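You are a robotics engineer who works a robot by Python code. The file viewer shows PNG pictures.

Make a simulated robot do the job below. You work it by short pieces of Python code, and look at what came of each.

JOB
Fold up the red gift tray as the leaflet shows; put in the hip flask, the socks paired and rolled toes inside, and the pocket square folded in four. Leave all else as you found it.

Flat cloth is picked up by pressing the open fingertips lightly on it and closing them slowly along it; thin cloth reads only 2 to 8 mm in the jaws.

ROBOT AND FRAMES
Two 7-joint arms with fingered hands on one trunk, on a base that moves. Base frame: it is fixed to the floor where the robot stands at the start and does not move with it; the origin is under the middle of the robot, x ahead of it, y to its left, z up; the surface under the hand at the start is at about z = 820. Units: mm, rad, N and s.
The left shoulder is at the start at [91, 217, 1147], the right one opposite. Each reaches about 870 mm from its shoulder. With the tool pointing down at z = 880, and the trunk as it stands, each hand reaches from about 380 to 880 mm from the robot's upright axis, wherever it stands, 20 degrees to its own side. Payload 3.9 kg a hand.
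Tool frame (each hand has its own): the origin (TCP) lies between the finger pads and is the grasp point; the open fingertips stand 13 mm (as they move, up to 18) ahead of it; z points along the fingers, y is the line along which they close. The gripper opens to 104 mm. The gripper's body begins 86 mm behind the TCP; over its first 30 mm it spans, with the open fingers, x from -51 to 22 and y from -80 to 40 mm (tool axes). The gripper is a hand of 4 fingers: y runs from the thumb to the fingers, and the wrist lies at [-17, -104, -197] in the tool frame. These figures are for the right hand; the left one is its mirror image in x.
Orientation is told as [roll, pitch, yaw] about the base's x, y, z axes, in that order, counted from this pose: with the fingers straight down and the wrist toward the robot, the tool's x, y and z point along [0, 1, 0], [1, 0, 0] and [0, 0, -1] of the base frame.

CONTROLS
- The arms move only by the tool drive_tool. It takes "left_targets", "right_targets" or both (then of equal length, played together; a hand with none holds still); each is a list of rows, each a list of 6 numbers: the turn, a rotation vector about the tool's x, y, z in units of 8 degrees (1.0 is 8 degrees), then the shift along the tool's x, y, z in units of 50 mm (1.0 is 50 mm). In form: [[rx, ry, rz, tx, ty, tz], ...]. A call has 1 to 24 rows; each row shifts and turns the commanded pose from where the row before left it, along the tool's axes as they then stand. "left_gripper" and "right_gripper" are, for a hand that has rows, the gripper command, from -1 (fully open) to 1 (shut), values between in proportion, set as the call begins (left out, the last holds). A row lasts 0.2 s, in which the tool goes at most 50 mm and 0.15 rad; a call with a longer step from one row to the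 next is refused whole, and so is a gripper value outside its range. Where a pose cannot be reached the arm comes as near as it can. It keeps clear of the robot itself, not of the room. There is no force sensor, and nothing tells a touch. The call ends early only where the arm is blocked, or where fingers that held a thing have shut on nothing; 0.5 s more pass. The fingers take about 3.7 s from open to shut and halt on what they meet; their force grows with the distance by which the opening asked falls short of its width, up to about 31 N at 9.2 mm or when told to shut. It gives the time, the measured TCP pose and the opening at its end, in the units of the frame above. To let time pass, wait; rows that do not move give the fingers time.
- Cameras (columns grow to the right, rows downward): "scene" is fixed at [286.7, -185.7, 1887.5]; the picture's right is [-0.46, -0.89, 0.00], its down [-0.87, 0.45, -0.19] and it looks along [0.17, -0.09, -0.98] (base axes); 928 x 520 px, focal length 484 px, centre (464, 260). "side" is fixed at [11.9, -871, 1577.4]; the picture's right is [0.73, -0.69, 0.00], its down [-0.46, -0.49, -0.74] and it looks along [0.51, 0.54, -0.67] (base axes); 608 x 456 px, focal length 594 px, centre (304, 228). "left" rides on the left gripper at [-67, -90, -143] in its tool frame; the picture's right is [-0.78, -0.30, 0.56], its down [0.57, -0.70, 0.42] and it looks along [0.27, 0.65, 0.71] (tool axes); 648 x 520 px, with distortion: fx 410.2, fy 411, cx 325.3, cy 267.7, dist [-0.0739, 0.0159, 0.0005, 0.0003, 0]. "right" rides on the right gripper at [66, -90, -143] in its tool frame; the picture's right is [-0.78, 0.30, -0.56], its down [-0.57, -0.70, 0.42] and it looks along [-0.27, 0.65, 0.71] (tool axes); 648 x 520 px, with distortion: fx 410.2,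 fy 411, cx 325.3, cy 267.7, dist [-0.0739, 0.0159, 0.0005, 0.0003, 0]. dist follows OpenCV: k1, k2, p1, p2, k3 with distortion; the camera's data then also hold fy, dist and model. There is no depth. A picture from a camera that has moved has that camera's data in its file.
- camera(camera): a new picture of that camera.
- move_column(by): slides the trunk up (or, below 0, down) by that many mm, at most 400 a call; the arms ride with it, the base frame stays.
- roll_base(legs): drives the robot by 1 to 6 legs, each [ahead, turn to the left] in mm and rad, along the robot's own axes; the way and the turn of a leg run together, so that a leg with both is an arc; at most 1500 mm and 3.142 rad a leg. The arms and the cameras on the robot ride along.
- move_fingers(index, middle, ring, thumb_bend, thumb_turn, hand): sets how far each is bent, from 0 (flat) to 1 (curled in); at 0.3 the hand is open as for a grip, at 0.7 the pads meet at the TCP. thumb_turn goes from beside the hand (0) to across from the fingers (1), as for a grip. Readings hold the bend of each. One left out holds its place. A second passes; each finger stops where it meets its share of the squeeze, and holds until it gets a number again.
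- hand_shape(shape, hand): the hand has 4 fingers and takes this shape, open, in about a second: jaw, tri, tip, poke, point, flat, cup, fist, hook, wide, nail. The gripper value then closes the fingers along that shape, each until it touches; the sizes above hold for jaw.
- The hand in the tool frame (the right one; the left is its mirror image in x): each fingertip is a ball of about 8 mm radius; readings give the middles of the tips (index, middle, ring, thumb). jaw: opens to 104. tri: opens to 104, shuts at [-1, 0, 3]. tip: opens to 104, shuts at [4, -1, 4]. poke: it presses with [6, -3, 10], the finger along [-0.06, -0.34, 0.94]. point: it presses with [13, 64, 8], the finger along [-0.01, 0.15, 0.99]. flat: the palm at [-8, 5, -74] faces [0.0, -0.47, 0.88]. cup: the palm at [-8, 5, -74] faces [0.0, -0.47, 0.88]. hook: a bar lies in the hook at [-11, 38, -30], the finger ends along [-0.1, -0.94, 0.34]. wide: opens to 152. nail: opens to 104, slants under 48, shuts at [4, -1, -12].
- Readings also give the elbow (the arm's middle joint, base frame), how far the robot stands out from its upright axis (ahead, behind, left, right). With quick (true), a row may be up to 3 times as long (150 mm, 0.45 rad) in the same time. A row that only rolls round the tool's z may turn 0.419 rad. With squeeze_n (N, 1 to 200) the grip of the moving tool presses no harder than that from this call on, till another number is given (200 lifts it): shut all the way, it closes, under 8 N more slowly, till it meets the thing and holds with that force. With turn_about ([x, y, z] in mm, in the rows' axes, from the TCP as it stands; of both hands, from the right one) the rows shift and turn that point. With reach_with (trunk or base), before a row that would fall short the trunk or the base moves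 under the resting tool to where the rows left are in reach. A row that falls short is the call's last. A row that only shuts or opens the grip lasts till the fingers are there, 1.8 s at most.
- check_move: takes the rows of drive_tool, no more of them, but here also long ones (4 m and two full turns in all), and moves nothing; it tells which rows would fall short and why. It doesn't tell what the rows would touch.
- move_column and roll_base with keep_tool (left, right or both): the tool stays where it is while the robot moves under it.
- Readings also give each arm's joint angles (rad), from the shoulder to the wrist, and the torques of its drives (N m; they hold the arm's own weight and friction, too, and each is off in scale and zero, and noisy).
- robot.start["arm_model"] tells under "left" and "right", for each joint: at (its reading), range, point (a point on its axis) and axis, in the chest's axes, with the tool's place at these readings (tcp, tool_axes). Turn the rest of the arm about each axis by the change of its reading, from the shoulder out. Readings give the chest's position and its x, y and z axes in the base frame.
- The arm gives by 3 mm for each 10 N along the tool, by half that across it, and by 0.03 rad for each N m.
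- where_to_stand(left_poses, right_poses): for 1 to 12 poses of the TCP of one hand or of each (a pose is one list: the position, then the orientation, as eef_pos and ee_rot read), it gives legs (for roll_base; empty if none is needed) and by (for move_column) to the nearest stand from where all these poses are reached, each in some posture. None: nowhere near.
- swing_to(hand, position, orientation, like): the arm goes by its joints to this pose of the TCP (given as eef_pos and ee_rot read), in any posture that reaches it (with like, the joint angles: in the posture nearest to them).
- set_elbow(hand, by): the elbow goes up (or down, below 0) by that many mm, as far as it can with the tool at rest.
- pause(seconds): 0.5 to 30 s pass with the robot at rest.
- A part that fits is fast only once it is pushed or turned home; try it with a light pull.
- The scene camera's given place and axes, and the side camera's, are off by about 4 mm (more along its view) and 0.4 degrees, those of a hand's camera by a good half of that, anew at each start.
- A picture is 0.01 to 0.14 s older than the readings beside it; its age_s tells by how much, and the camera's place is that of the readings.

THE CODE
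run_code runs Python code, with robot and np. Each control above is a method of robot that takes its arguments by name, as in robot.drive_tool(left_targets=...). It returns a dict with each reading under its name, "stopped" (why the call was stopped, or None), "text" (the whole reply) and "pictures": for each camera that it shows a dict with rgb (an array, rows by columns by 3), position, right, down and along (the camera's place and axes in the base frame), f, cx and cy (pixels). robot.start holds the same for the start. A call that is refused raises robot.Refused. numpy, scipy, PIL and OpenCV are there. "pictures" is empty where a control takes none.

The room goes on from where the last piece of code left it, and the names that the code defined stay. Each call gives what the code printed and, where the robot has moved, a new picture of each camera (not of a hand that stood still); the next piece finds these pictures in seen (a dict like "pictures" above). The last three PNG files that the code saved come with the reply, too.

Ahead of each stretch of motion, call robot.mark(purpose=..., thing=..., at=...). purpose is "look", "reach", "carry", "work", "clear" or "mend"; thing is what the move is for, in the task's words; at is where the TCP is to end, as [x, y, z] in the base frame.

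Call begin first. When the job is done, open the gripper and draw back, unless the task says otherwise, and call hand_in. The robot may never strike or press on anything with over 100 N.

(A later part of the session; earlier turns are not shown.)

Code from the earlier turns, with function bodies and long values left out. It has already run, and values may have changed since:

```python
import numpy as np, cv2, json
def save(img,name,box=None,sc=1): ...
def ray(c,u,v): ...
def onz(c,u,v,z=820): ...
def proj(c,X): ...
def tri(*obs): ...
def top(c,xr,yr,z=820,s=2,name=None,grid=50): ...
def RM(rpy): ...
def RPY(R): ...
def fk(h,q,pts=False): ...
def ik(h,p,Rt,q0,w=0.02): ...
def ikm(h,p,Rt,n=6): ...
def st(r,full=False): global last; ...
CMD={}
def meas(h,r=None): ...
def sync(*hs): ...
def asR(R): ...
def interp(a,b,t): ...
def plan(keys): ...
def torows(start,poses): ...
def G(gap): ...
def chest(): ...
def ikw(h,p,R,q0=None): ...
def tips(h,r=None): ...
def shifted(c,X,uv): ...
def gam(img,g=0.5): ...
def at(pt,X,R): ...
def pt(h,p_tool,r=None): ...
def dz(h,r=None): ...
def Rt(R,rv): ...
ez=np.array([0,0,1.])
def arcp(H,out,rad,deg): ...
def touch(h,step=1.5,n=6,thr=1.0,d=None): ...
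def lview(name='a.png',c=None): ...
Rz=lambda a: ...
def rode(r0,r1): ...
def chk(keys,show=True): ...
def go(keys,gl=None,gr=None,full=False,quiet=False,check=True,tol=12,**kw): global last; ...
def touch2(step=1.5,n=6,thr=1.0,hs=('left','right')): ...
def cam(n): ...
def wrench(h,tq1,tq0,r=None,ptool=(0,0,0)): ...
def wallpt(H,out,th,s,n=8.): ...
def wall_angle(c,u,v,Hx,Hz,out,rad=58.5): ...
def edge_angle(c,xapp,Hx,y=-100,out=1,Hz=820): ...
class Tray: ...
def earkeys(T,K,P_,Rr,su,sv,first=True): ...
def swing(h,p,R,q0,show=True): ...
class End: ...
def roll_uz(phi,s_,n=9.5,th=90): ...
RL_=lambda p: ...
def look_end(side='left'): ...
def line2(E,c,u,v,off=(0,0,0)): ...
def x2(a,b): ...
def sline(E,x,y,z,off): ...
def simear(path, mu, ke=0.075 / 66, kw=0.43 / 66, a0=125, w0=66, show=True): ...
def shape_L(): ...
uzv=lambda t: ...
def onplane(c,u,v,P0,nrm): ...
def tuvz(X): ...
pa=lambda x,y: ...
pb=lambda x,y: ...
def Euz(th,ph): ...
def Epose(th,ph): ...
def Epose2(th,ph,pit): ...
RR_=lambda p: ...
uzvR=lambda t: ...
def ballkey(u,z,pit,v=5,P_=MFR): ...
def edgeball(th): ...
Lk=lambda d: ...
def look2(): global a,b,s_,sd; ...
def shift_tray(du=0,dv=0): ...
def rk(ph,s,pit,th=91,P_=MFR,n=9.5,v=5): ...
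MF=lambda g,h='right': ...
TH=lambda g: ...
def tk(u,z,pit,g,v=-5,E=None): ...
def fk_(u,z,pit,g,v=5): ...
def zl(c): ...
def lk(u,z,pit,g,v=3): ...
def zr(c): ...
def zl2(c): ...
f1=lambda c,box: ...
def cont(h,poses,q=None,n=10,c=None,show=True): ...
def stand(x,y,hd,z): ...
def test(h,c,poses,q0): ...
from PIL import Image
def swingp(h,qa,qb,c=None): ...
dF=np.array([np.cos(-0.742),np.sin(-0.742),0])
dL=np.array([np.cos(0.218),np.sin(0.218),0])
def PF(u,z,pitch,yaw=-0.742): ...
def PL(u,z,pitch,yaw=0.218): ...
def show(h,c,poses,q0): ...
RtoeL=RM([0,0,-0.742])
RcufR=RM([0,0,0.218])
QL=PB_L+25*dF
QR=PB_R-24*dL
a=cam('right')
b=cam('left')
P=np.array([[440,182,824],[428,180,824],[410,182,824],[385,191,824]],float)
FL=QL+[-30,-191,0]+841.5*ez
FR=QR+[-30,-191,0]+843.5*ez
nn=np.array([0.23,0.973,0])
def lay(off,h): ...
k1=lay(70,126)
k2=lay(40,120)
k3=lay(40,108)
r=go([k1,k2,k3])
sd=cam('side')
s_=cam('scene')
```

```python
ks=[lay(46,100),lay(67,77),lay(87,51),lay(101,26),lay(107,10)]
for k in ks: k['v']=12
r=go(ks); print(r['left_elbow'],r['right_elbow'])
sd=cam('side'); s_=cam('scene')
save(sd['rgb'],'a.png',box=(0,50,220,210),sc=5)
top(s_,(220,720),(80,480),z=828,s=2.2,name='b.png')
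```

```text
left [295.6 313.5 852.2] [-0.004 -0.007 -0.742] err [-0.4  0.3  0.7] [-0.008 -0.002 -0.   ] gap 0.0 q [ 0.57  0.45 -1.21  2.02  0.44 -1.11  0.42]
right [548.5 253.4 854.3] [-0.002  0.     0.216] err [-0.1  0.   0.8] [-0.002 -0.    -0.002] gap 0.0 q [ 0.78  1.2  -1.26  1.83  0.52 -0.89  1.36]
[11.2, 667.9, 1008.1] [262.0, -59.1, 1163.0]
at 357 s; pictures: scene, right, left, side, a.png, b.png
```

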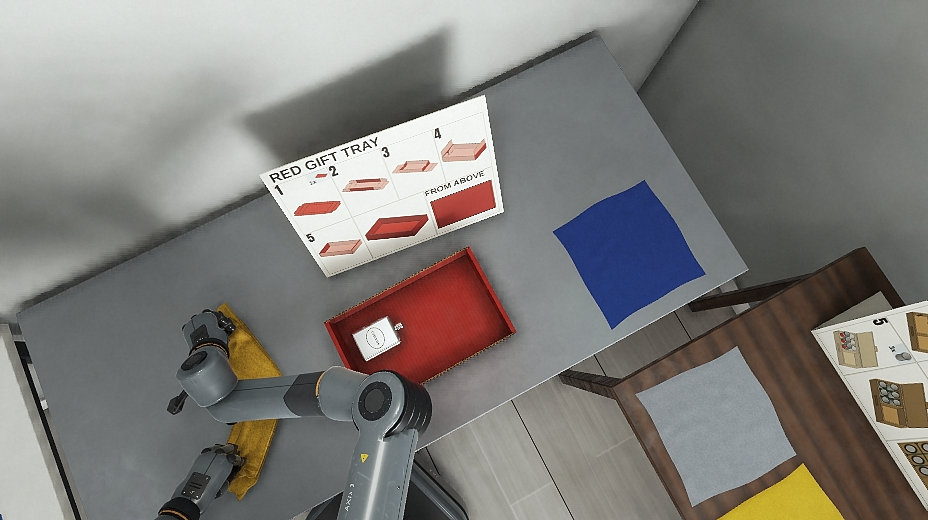

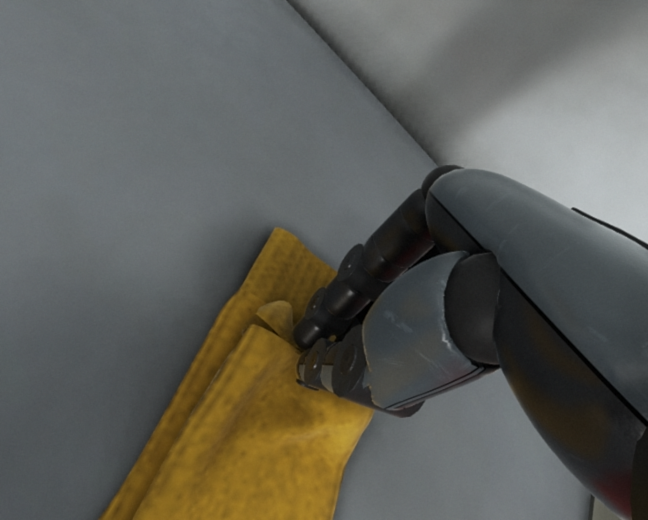

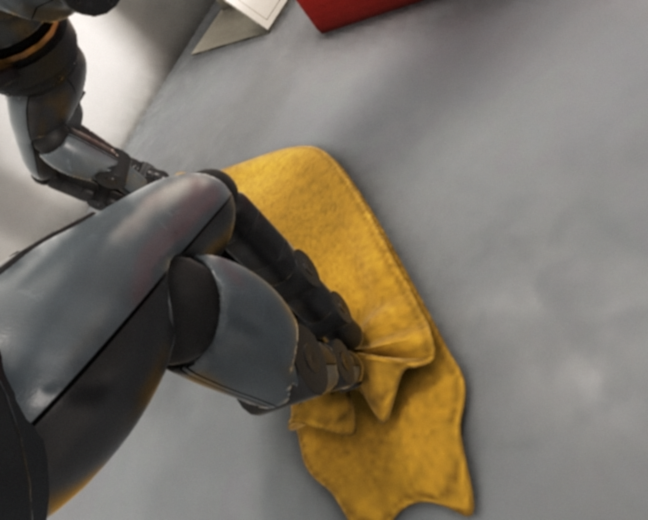

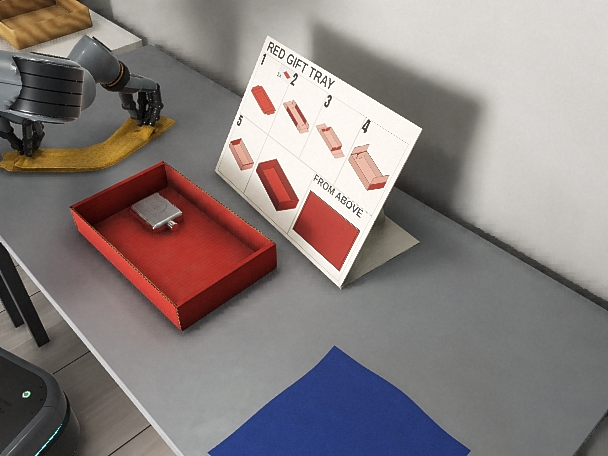

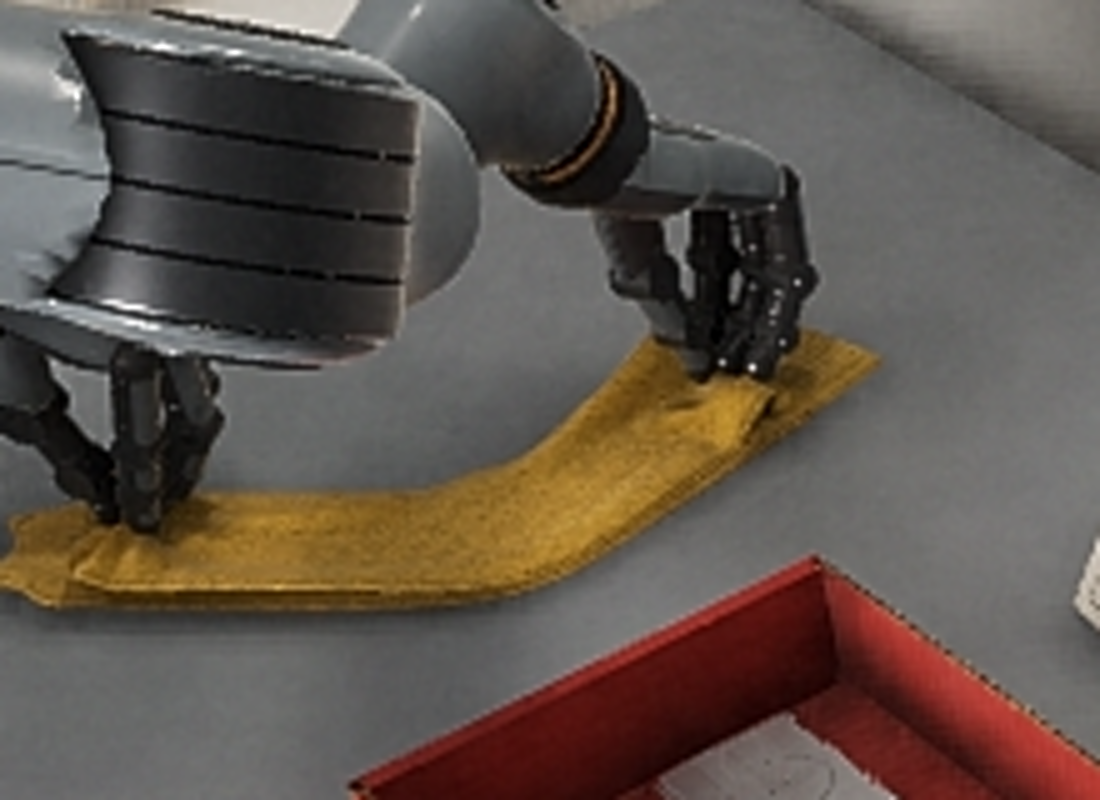

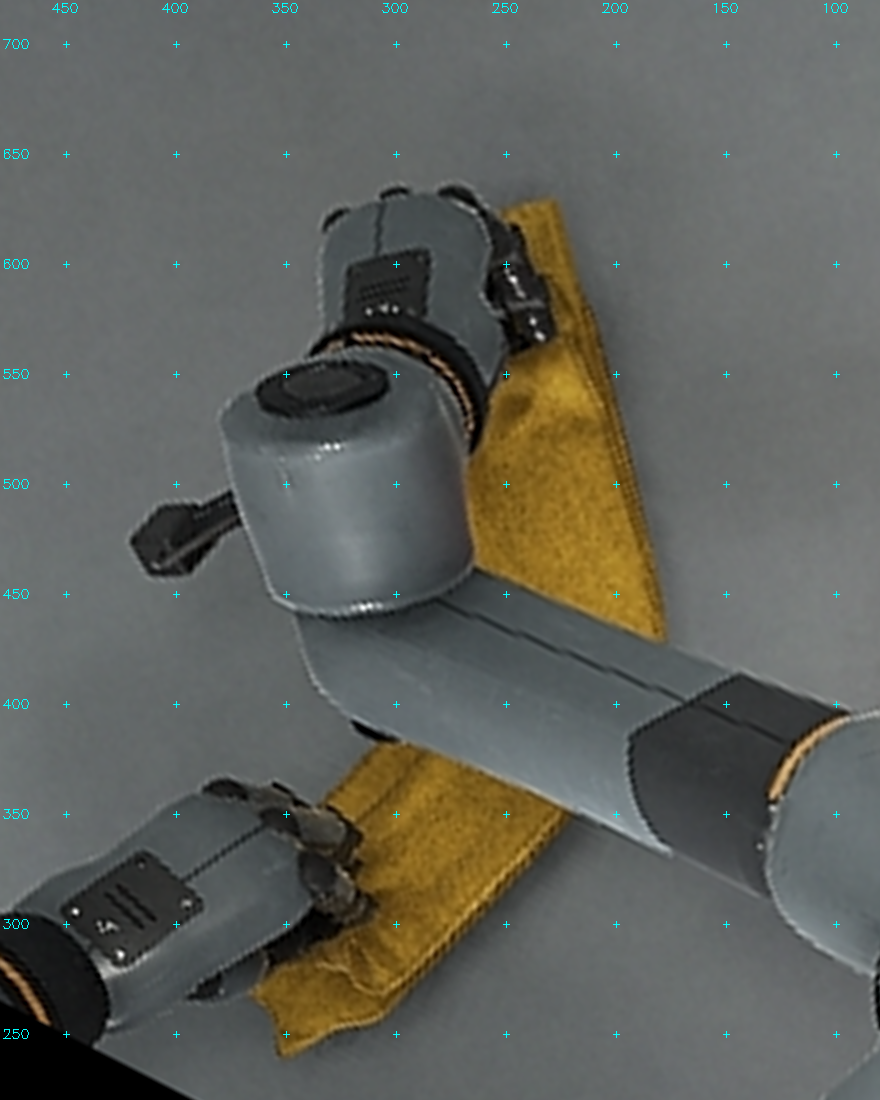

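```python
r=go([dict(L=(FL+2.5*ez,RtoeL),R=(FR+1.5*ez,RcufR),v=6)],full=True)
r=touch2(step=1.5,n=4,thr=0.7,hs=('right',))
```

```text
left [296.3 314.9 845.3] [-0.004 -0.007 -0.742] err [-0.1 -0.2  1.3] [-0.008 -0.002 -0.   ] gap 0.0 q [ 0.56  0.45 -1.22  2.01  0.44 -1.09  0.41]
    bend [0.69, 0.71, 0.72, 0.7, 1.0] tips [[-7.3, 3.4, 4.1], [10.7, 3.5, 4.1], [28.3, 0.4, 0.5], [-0.5, -10.3, 3.8]] tq [13.02, -2.43, 6.13, 6.17, -1.09, 0.51, 0.33]
right [548.7 255.  845.8] [-0.002 -0.002  0.216] err [-0.4 -0.3  0.8] [-0.002 -0.002 -0.002] gap 0.0 q [ 0.77  1.18 -1.26  1.81  0.5  -0.88  1.37]
    bend [0.71, 0.72, 0.72, 0.7, 1.0] tips [[6.8, 1.3, 3.5], [-11.1, -0.3, 3.3], [-28.6, 1.2, 1.1], [-1.2, -7.7, 2.2]] tq [9.61, 7.1, 7.06, 1.41, -1.0, 0.46, 0.12]
0 right cmd z 843.5 meas 845.3 err 1.0 df 0.0
at 359 s; pictures: scene, right, left, side
```

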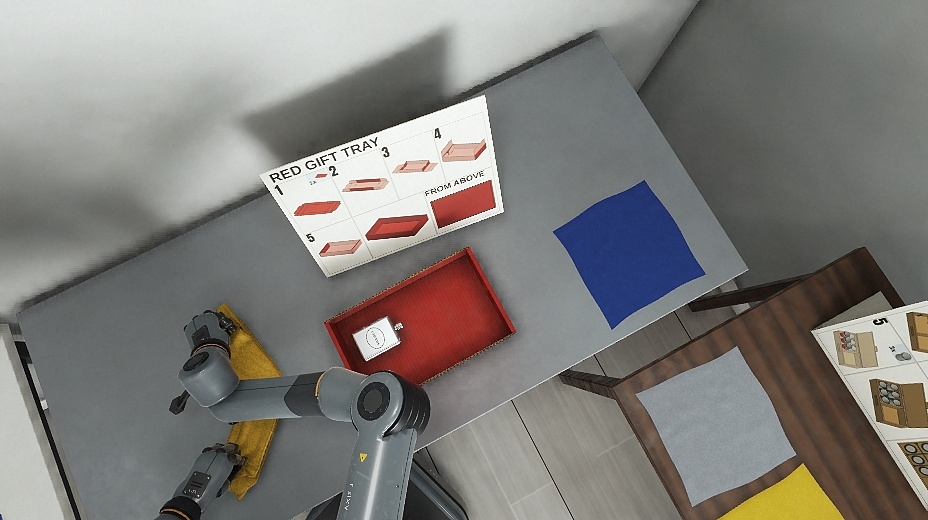

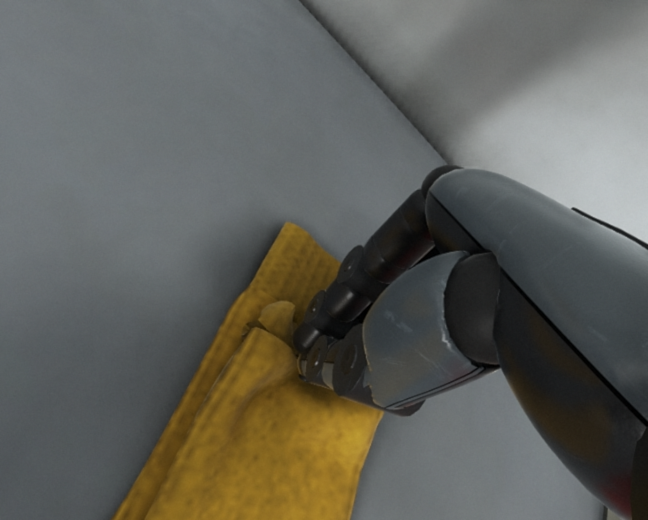

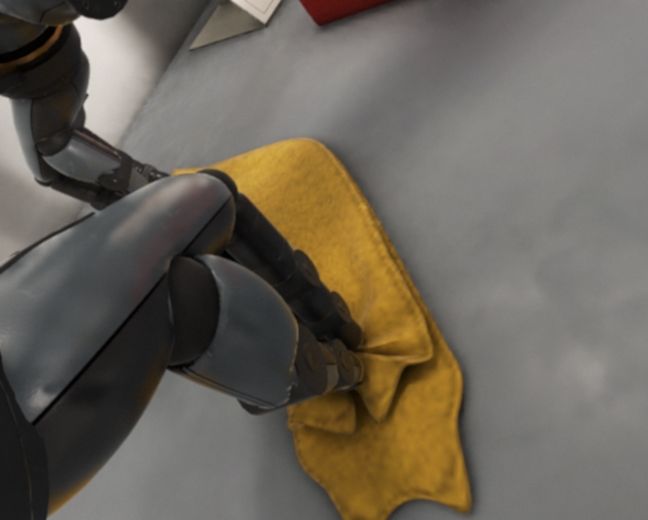

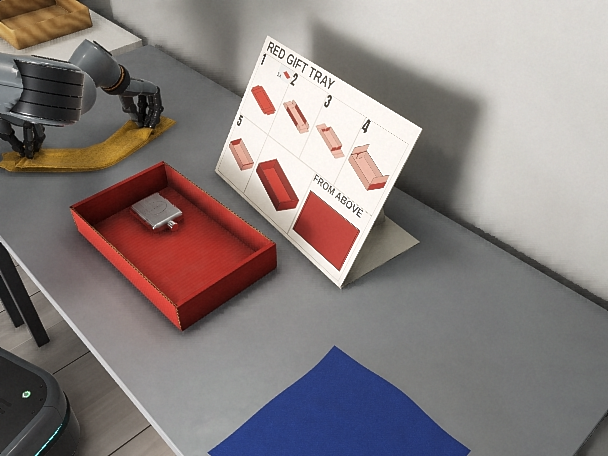

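```python
r=go([dict(L=(FL+2*ez-25*dF,RtoeL),R=(FR+0.3*ez+24*dL,RcufR),n=8)],gl=G(46),gr=G(46),squeeze_n=200,full=True)
```

```text
left [278.8 332.1 843.9] [-0.004 -0.007 -0.742] err [0.8 0.1 0.4] [-0.008 -0.002 -0.   ] gap 46.0 q [ 0.52  0.52 -1.22  2.08  0.42 -1.08  0.41]
    bend [0.52, 0.52, 0.52, 0.52, 1.0] tips [[-10.4, 30.6, 4.6], [10.9, 30.9, 4.9], [30.9, 30.9, 2.0], [0.3, -32.1, 2.8]] tq [11.93, -1.65, 6.1, 6.39, -0.98, 0.58, 0.26]
right [571.1 260.4 844.2] [-0.002  0.     0.216] err [-1.4 -0.1  0.4] [-0.002 -0.    -0.002] gap 45.4 q [ 0.8   1.12 -1.26  1.71  0.55 -0.86  1.32]
    bend [0.52, 0.53, 0.52, 0.53, 1.0] tips [[9.8, 30.1, 4.8], [-10.6, 30.5, 4.2], [-32.1, 30.9, 0.6], [-0.6, -32.2, 2.7]] tq [10.92, 7.07, 7.71, 1.03, -1.11, 0.47, 0.08]
at 361 s; pictures: scene, right, left, side
```

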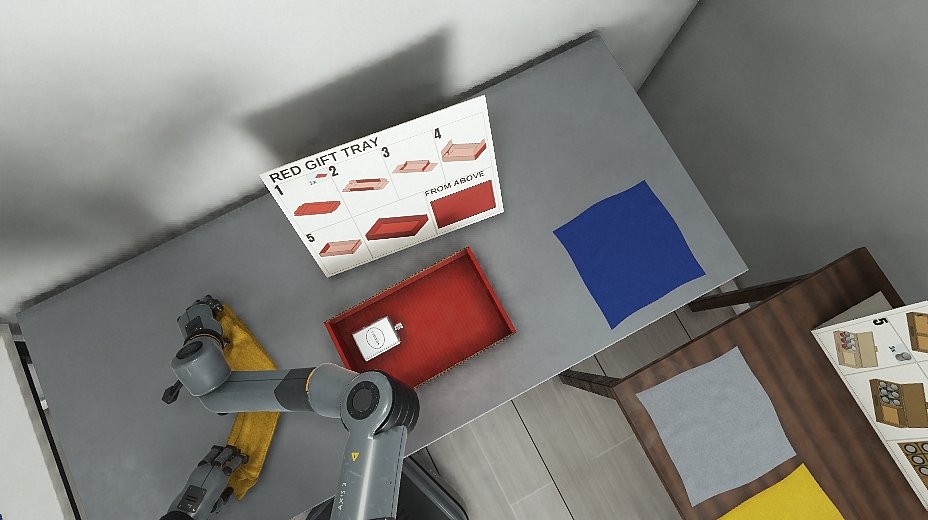

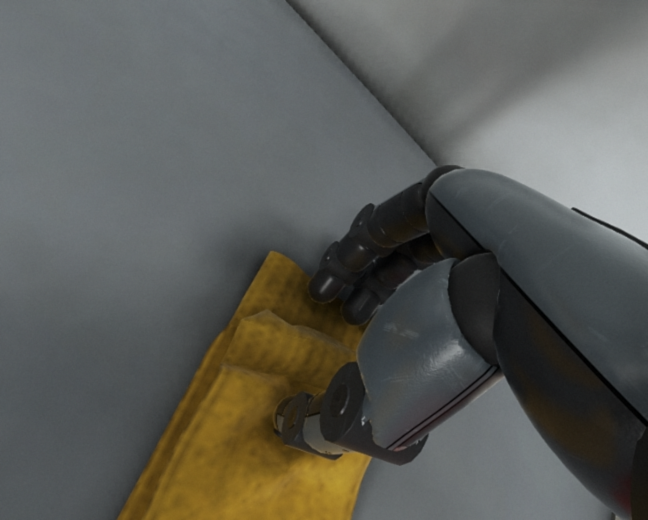

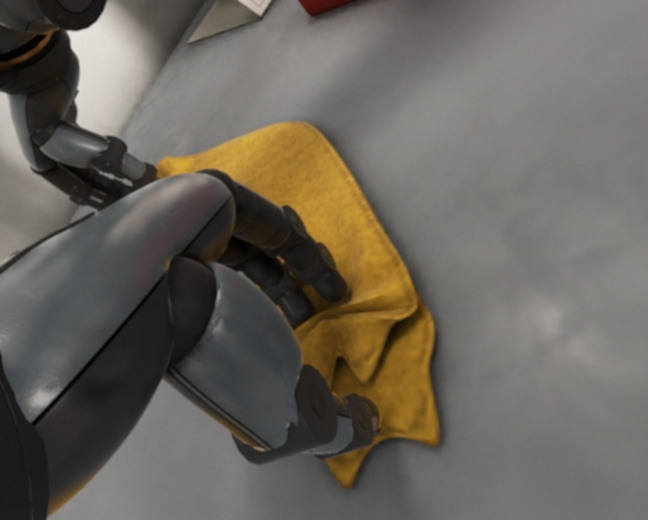

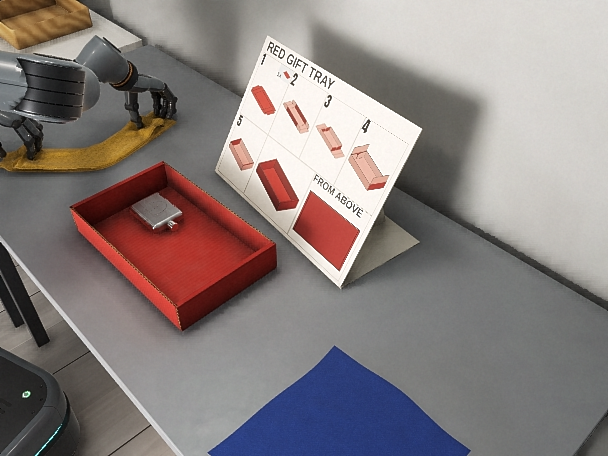

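```python
a=cam('right'); b=cam('left'); sd=cam('side'); s_=cam('scene')
Image.fromarray(np.hstack([cv2.resize(gam(a['rgb'],0.7)[220:520,120:420],None,fx=2.8,fy=2.8,interpolation=cv2.INTER_CUBIC),cv2.resize(gam(b['rgb'],0.8)[220:520,210:510],None,fx=2.8,fy=2.8,interpolation=cv2.INTER_CUBIC)])).save('a.png')
ia=top(a,(490,650),(190,350),z=833,s=5,grid=20); ib=top(b,(200,360),(250,410),z=832,s=5,grid=20)
Image.fromarray(gam(np.hstack([ia,ib]),0.75)).save('b.png')
save(sd['rgb'],'c.png',box=(0,90,200,190),sc=7)
print(tips('left'),tips('right'))
```

```text
[[294.3 303.7 839.6]
 [309.  319.2 839.2]
 [322.5 334.  842. ]
 [255.3 354.  840.9]] [[598.4 276.4 839.4]
 [603.2 256.6 840. ]
 [608.2 235.7 843.7]
 [539.8 252.9 841.5]]
at 361 s; pictures: a.png, b.png, c.png
```

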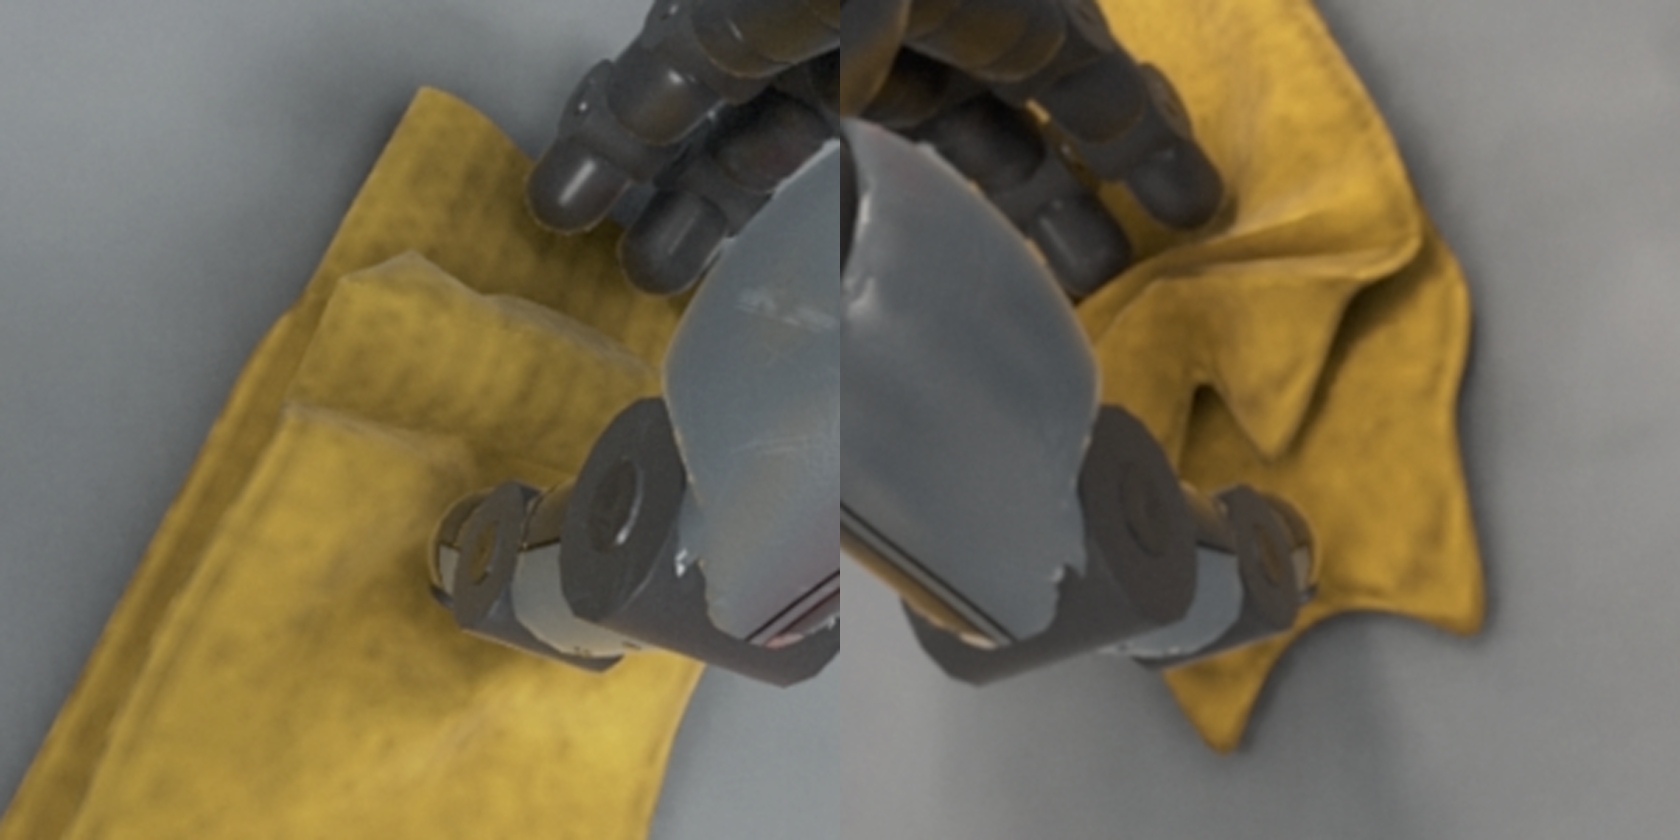

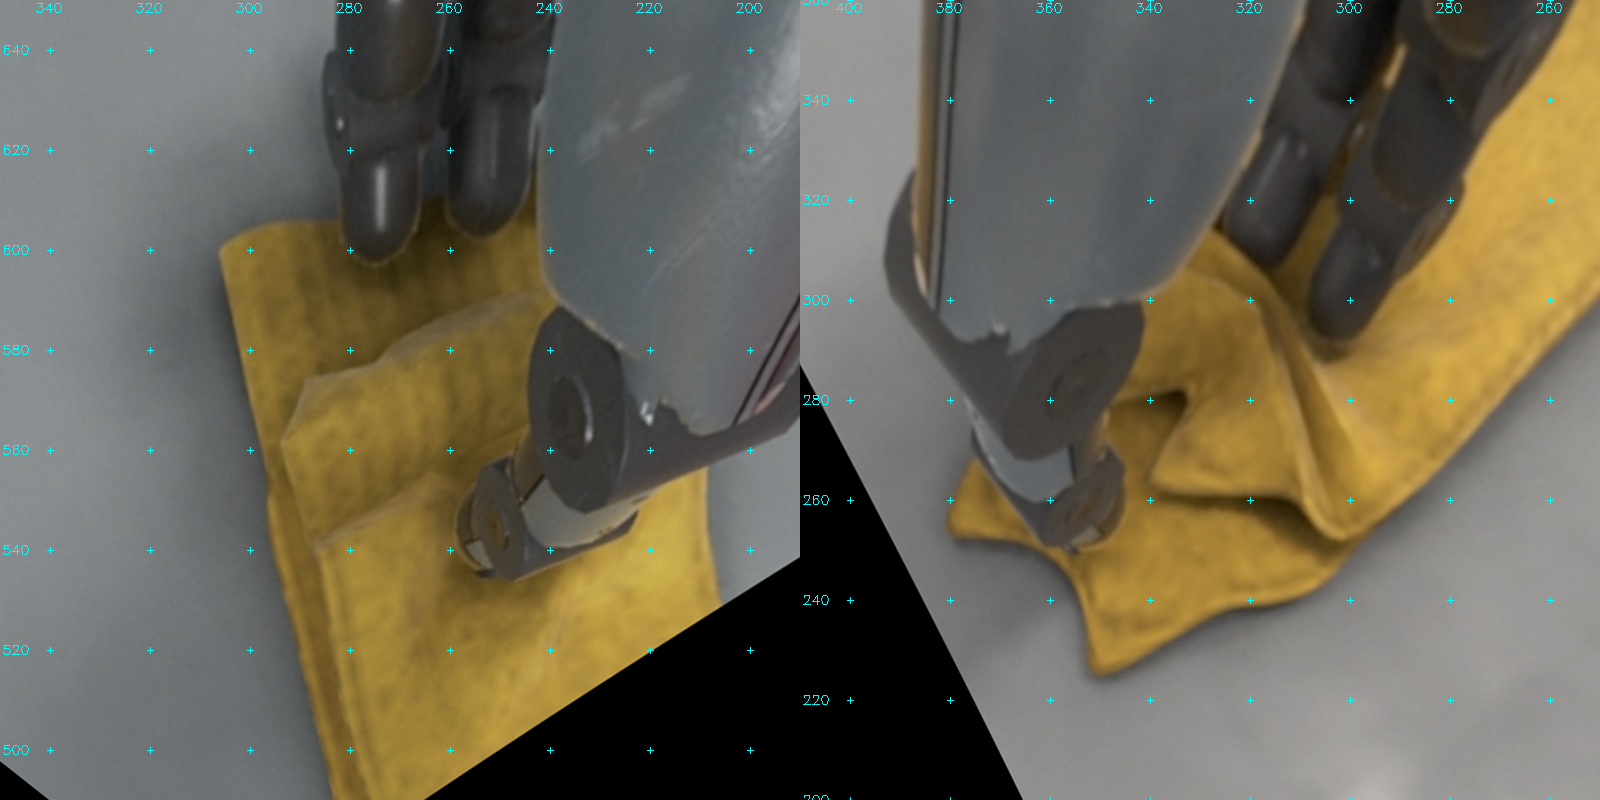

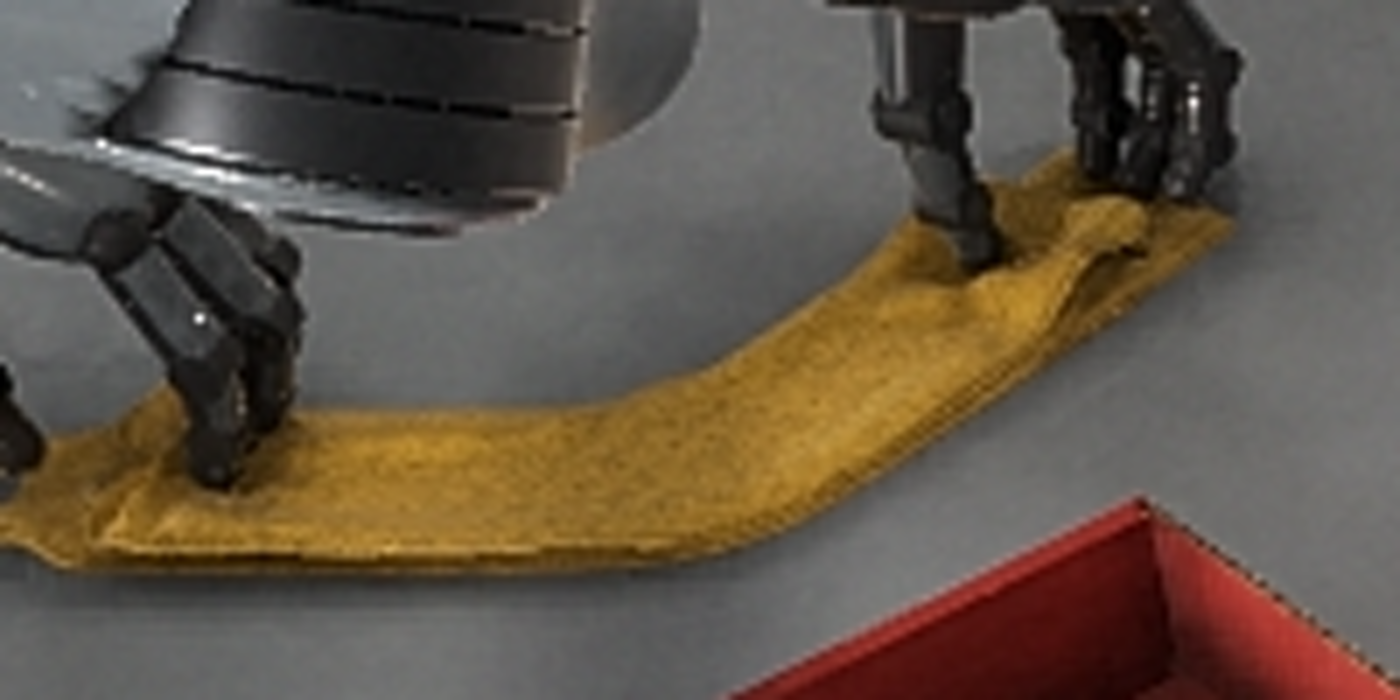

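```python
Image.fromarray(np.hstack([cv2.resize(gam(s_['rgb'],0.8)[285:365,190:270],None,fx=10,fy=10,interpolation=cv2.INTER_CUBIC),cv2.resize(gam(s_['rgb'],0.8)[430:510,195:275],None,fx=10,fy=10,interpolation=cv2.INTER_CUBIC)])).save('a.png')
save(gam(sd['rgb'],0.7),'c.png',box=(120,100,185,150),sc=16)
save(gam(b['rgb'],0.7),'b.png',box=(60,100,260,260),sc=5)
```

```text
at 361 s; pictures: a.png, c.png, b.png
```

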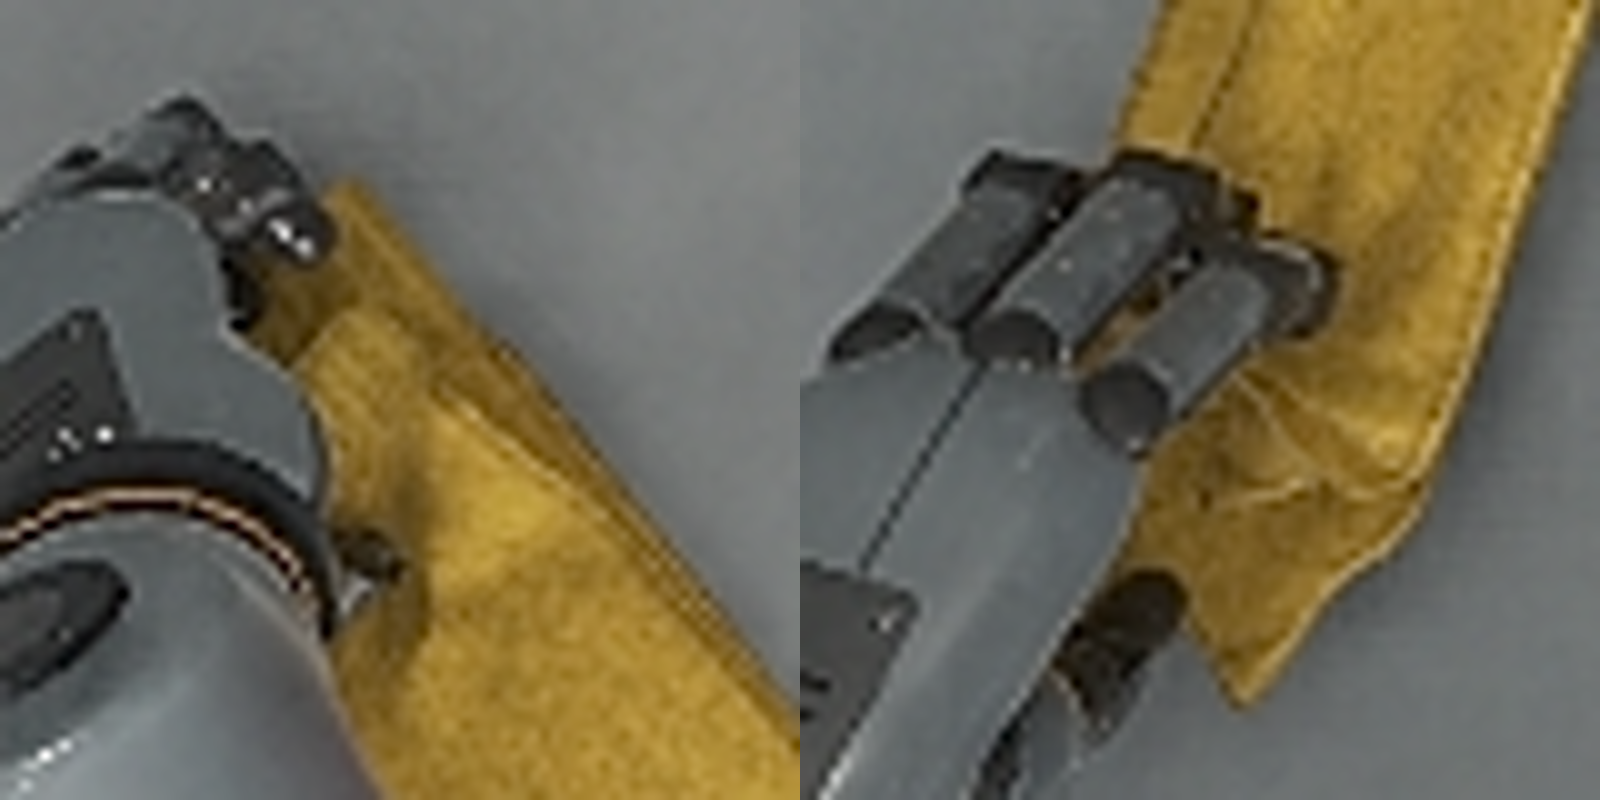

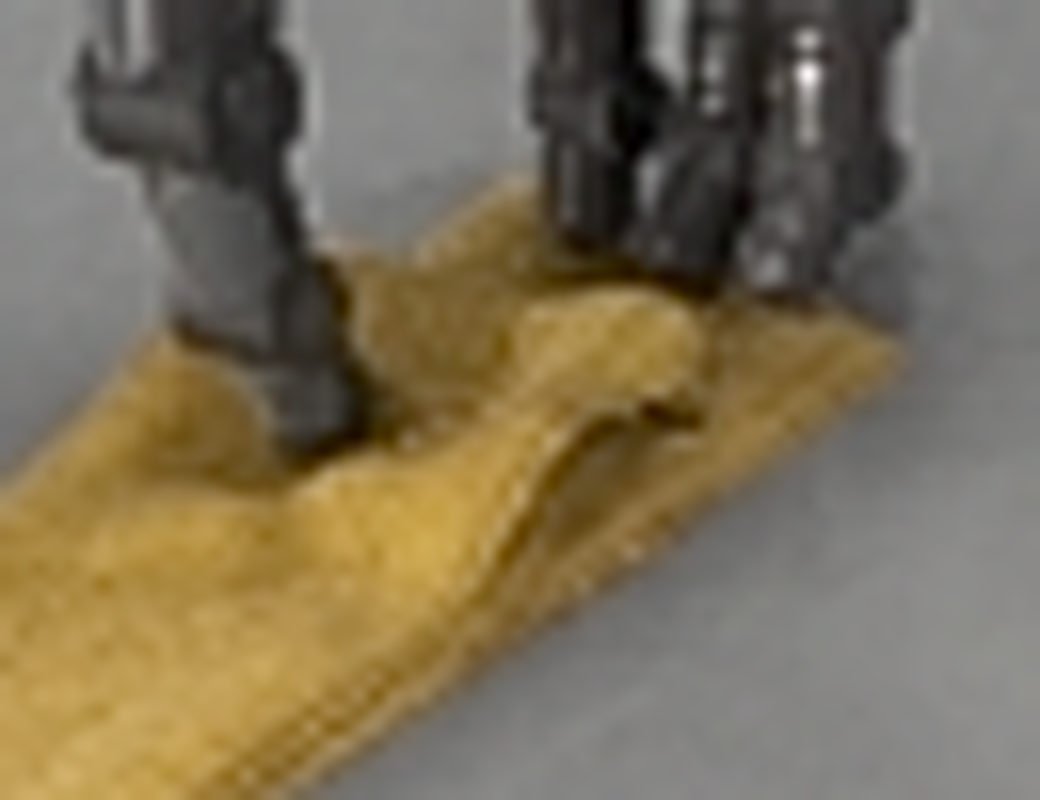

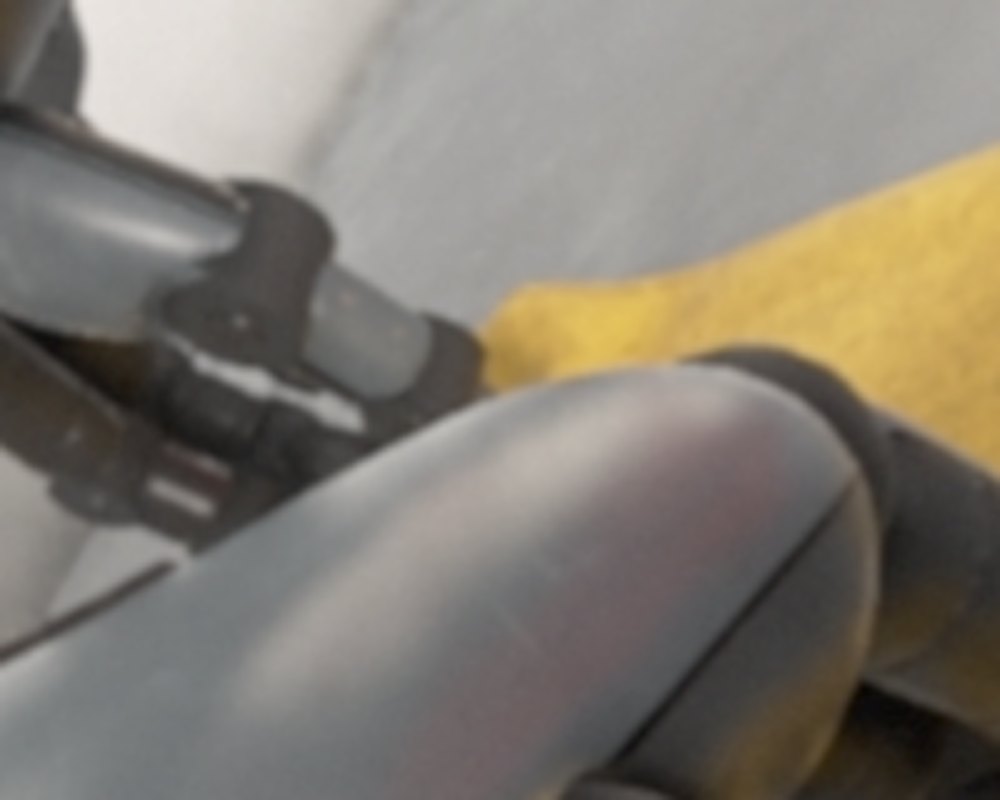

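```python
robot.mark(purpose='work',thing='socks',at=[275,336,843])
pL=CMD['left'][0].copy(); pR=CMD['right'][0].copy(); nF=np.array([-dF[1],dF[0],0]); nL=np.array([-dL[1],dL[0],0])
RL1=RM([0,-0.04,-0.742]); RR1=RM([0,-0.035,0.218])
pL1=pL+15*dF-4*nF; pR1=pR-17*dL
r=go([dict(L=(pL+17*ez,RL1),R=(pR,RR1),n=2)],quiet=True)
r=go([dict(L=(pL+17*ez,RL1),R=(pR,RR1),n=1),dict(L=(pL1+17*ez,RL1),R=(pR1,RR1),n=6)],gl=G(18),gr=G(12),full=True)
def look3():
    global a,b,sd,s_
    a=cam('right'); b=cam('left'); sd=cam('side'); s_=cam('scene')
    Image.fromarray(np.hstack([cv2.resize(gam(a['rgb'],0.7)[220:520,120:420],None,fx=2.8,fy=2.8,interpolation=cv2.INTER_CUBIC),cv2.resize(gam(b['rgb'],0.8)[220:520,210:510],None,fx=2.8,fy=2.8,interpolation=cv2.INTER_CUBIC)])).save('a.png')
    save(gam(sd['rgb'],0.75),'c.png',box=(0,90,200,190),sc=8)
look3()
```

```text
left [286.  318.8 860.8] [-0.004 -0.04  -0.742] err [-0.4 -0.1  0.3] [-0.003  0.003 -0.   ] gap 18.9 q [ 0.53  0.49 -1.2   2.09  0.41 -1.09  0.42]
    bend [0.63, 0.63, 0.63, 0.63, 1.0] tips [[-8.4, 16.4, 3.2], [11.0, 17.2, 3.7], [31.5, 16.4, 1.1], [0.1, -17.8, 2.9]] tq [11.93, -1.46, 6.04, 6.38, -1.14, 0.64, 0.3]
right [555.6 257.  844.7] [ 0.002 -0.037  0.217] err [-0.3  0.2  0.9] [ 0.002 -0.002 -0.001] gap 4.0 q [ 0.76  1.16 -1.26  1.78  0.45 -0.86  1.4 ]
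    bend [0.7, 0.69, 0.71, 0.68, 1.0] tips [[6.3, 7.8, 3.5], [-10.6, 10.5, 4.2], [-30.4, 4.6, -0.2], [0.5, -11.6, 3.0]] tq [10.55, 6.9, 7.32, 1.29, -0.92, 0.31, 0.14]
at 365 s; pictures: scene, right, left, side, a.png, c.png
```

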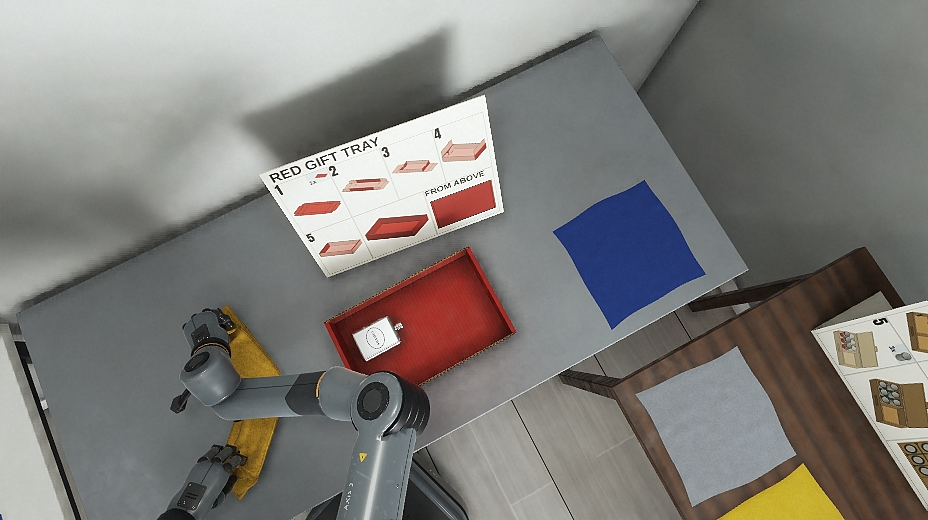

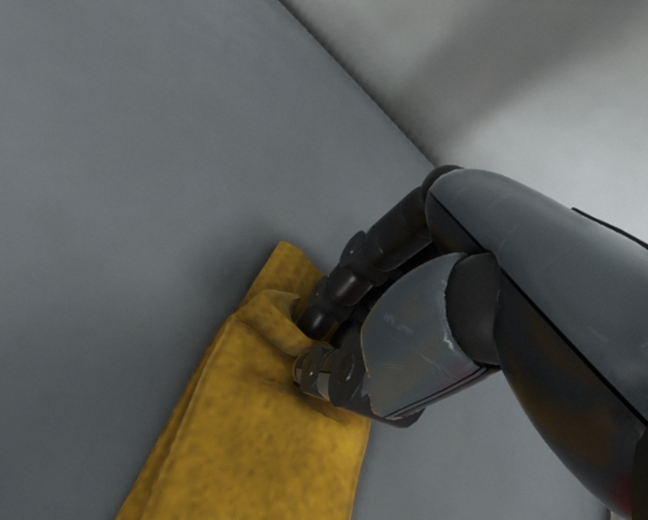

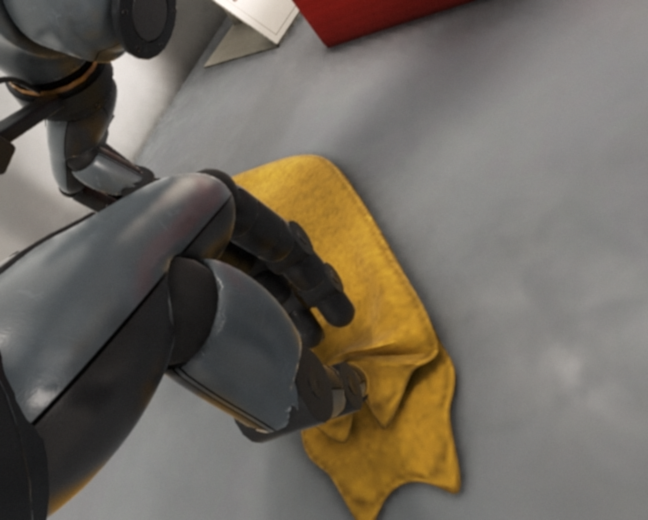

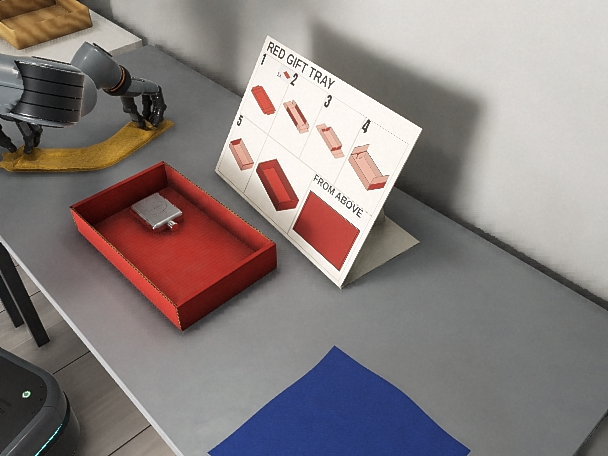

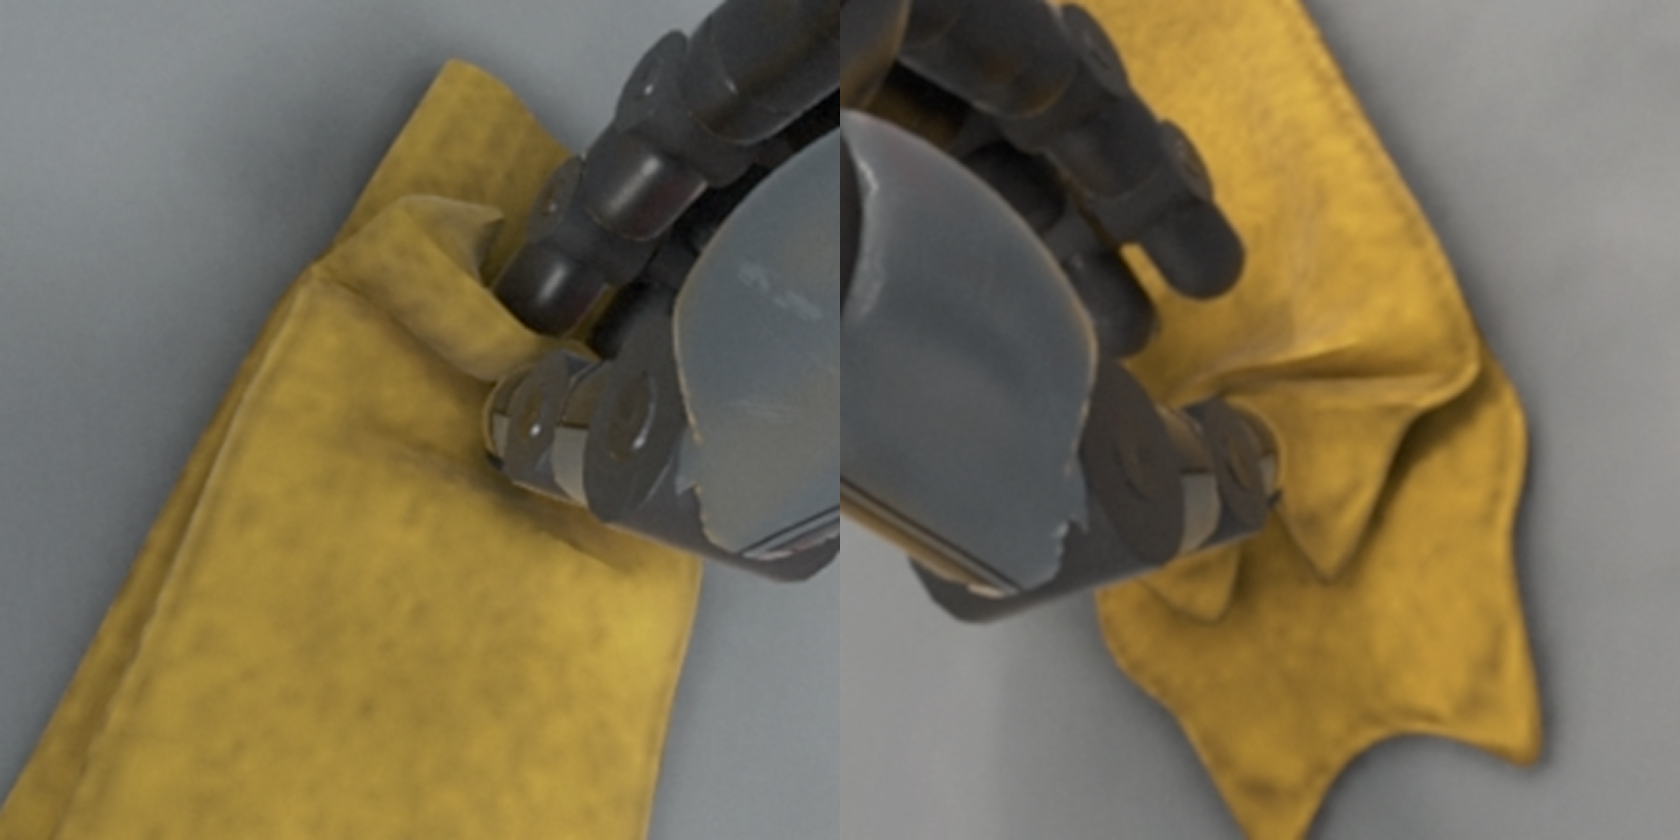

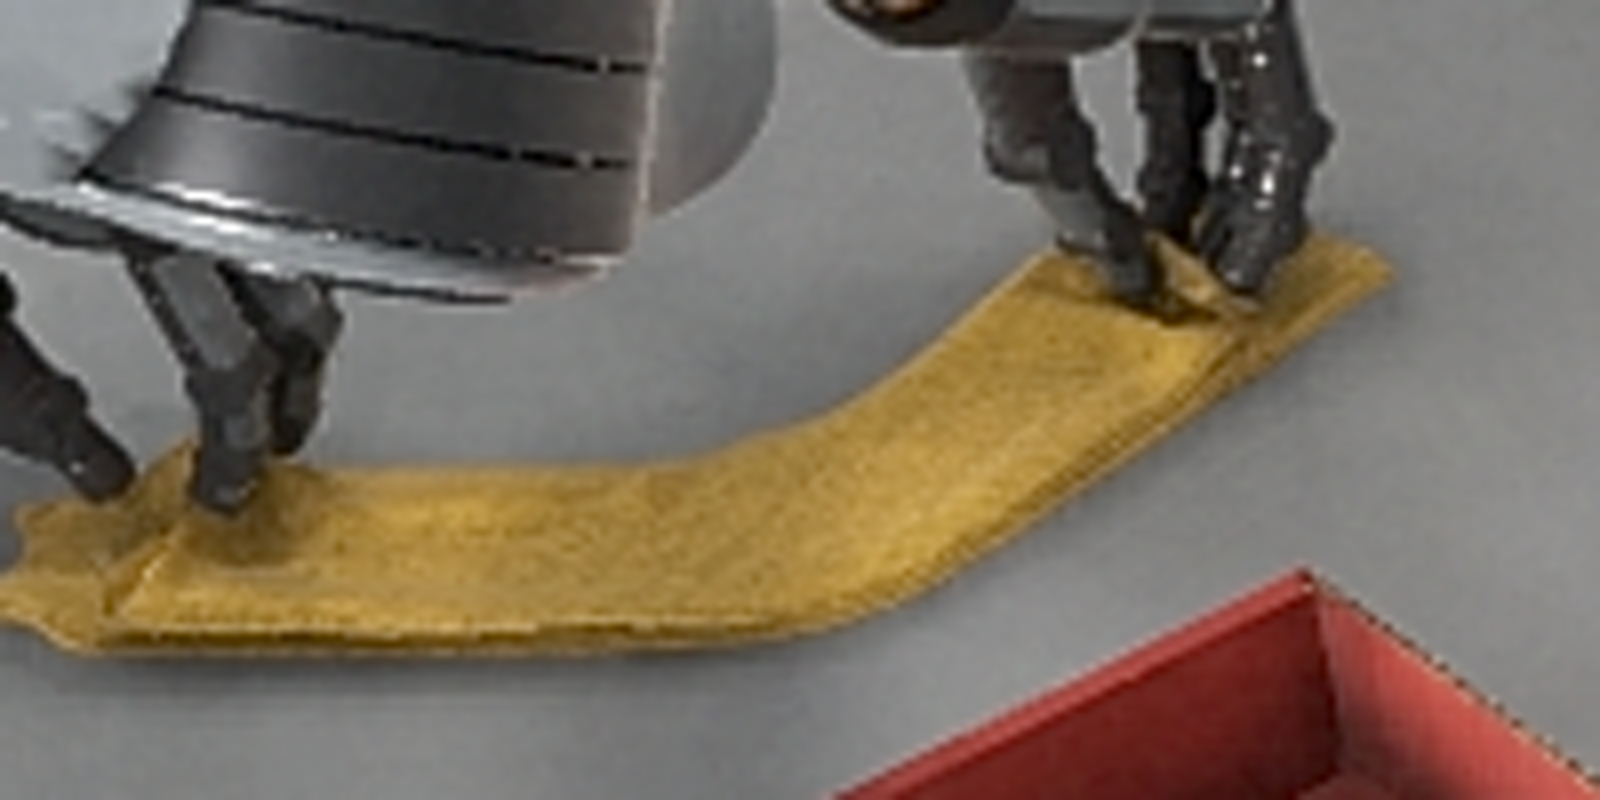

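```python
pR=CMD['right'][0].copy()
r=go([dict(R=(pR,RR1),n=2),dict(R=(pR+18*ez-1*dL,RM([0,-0.12,0.218])),n=2),dict(R=(pR+45*ez-7*dL,RM([0,-0.3,0.218])),n=2)],gr=1,squeeze_n=6,full=True)
look3()
```

```text
right [548.4 256.  889.6] [ 0.001 -0.297  0.216] err [-0.7  0.7  0.8] [ 0.     0.003 -0.002] gap 2.3 q [ 0.61  1.25 -1.17  1.93  0.02 -0.88  1.65]
    bend [0.7, 0.7, 0.71, 0.69, 1.0] tips [[6.7, 6.5, 4.4], [-11.1, 8.6, 2.9], [-29.9, 2.9, 0.0], [0.7, -8.2, 1.7]] tq [8.85, 7.83, 7.36, 2.02, -1.05, 0.02, 0.13]
at 366 s; pictures: scene, right, side, a.png, c.png
```

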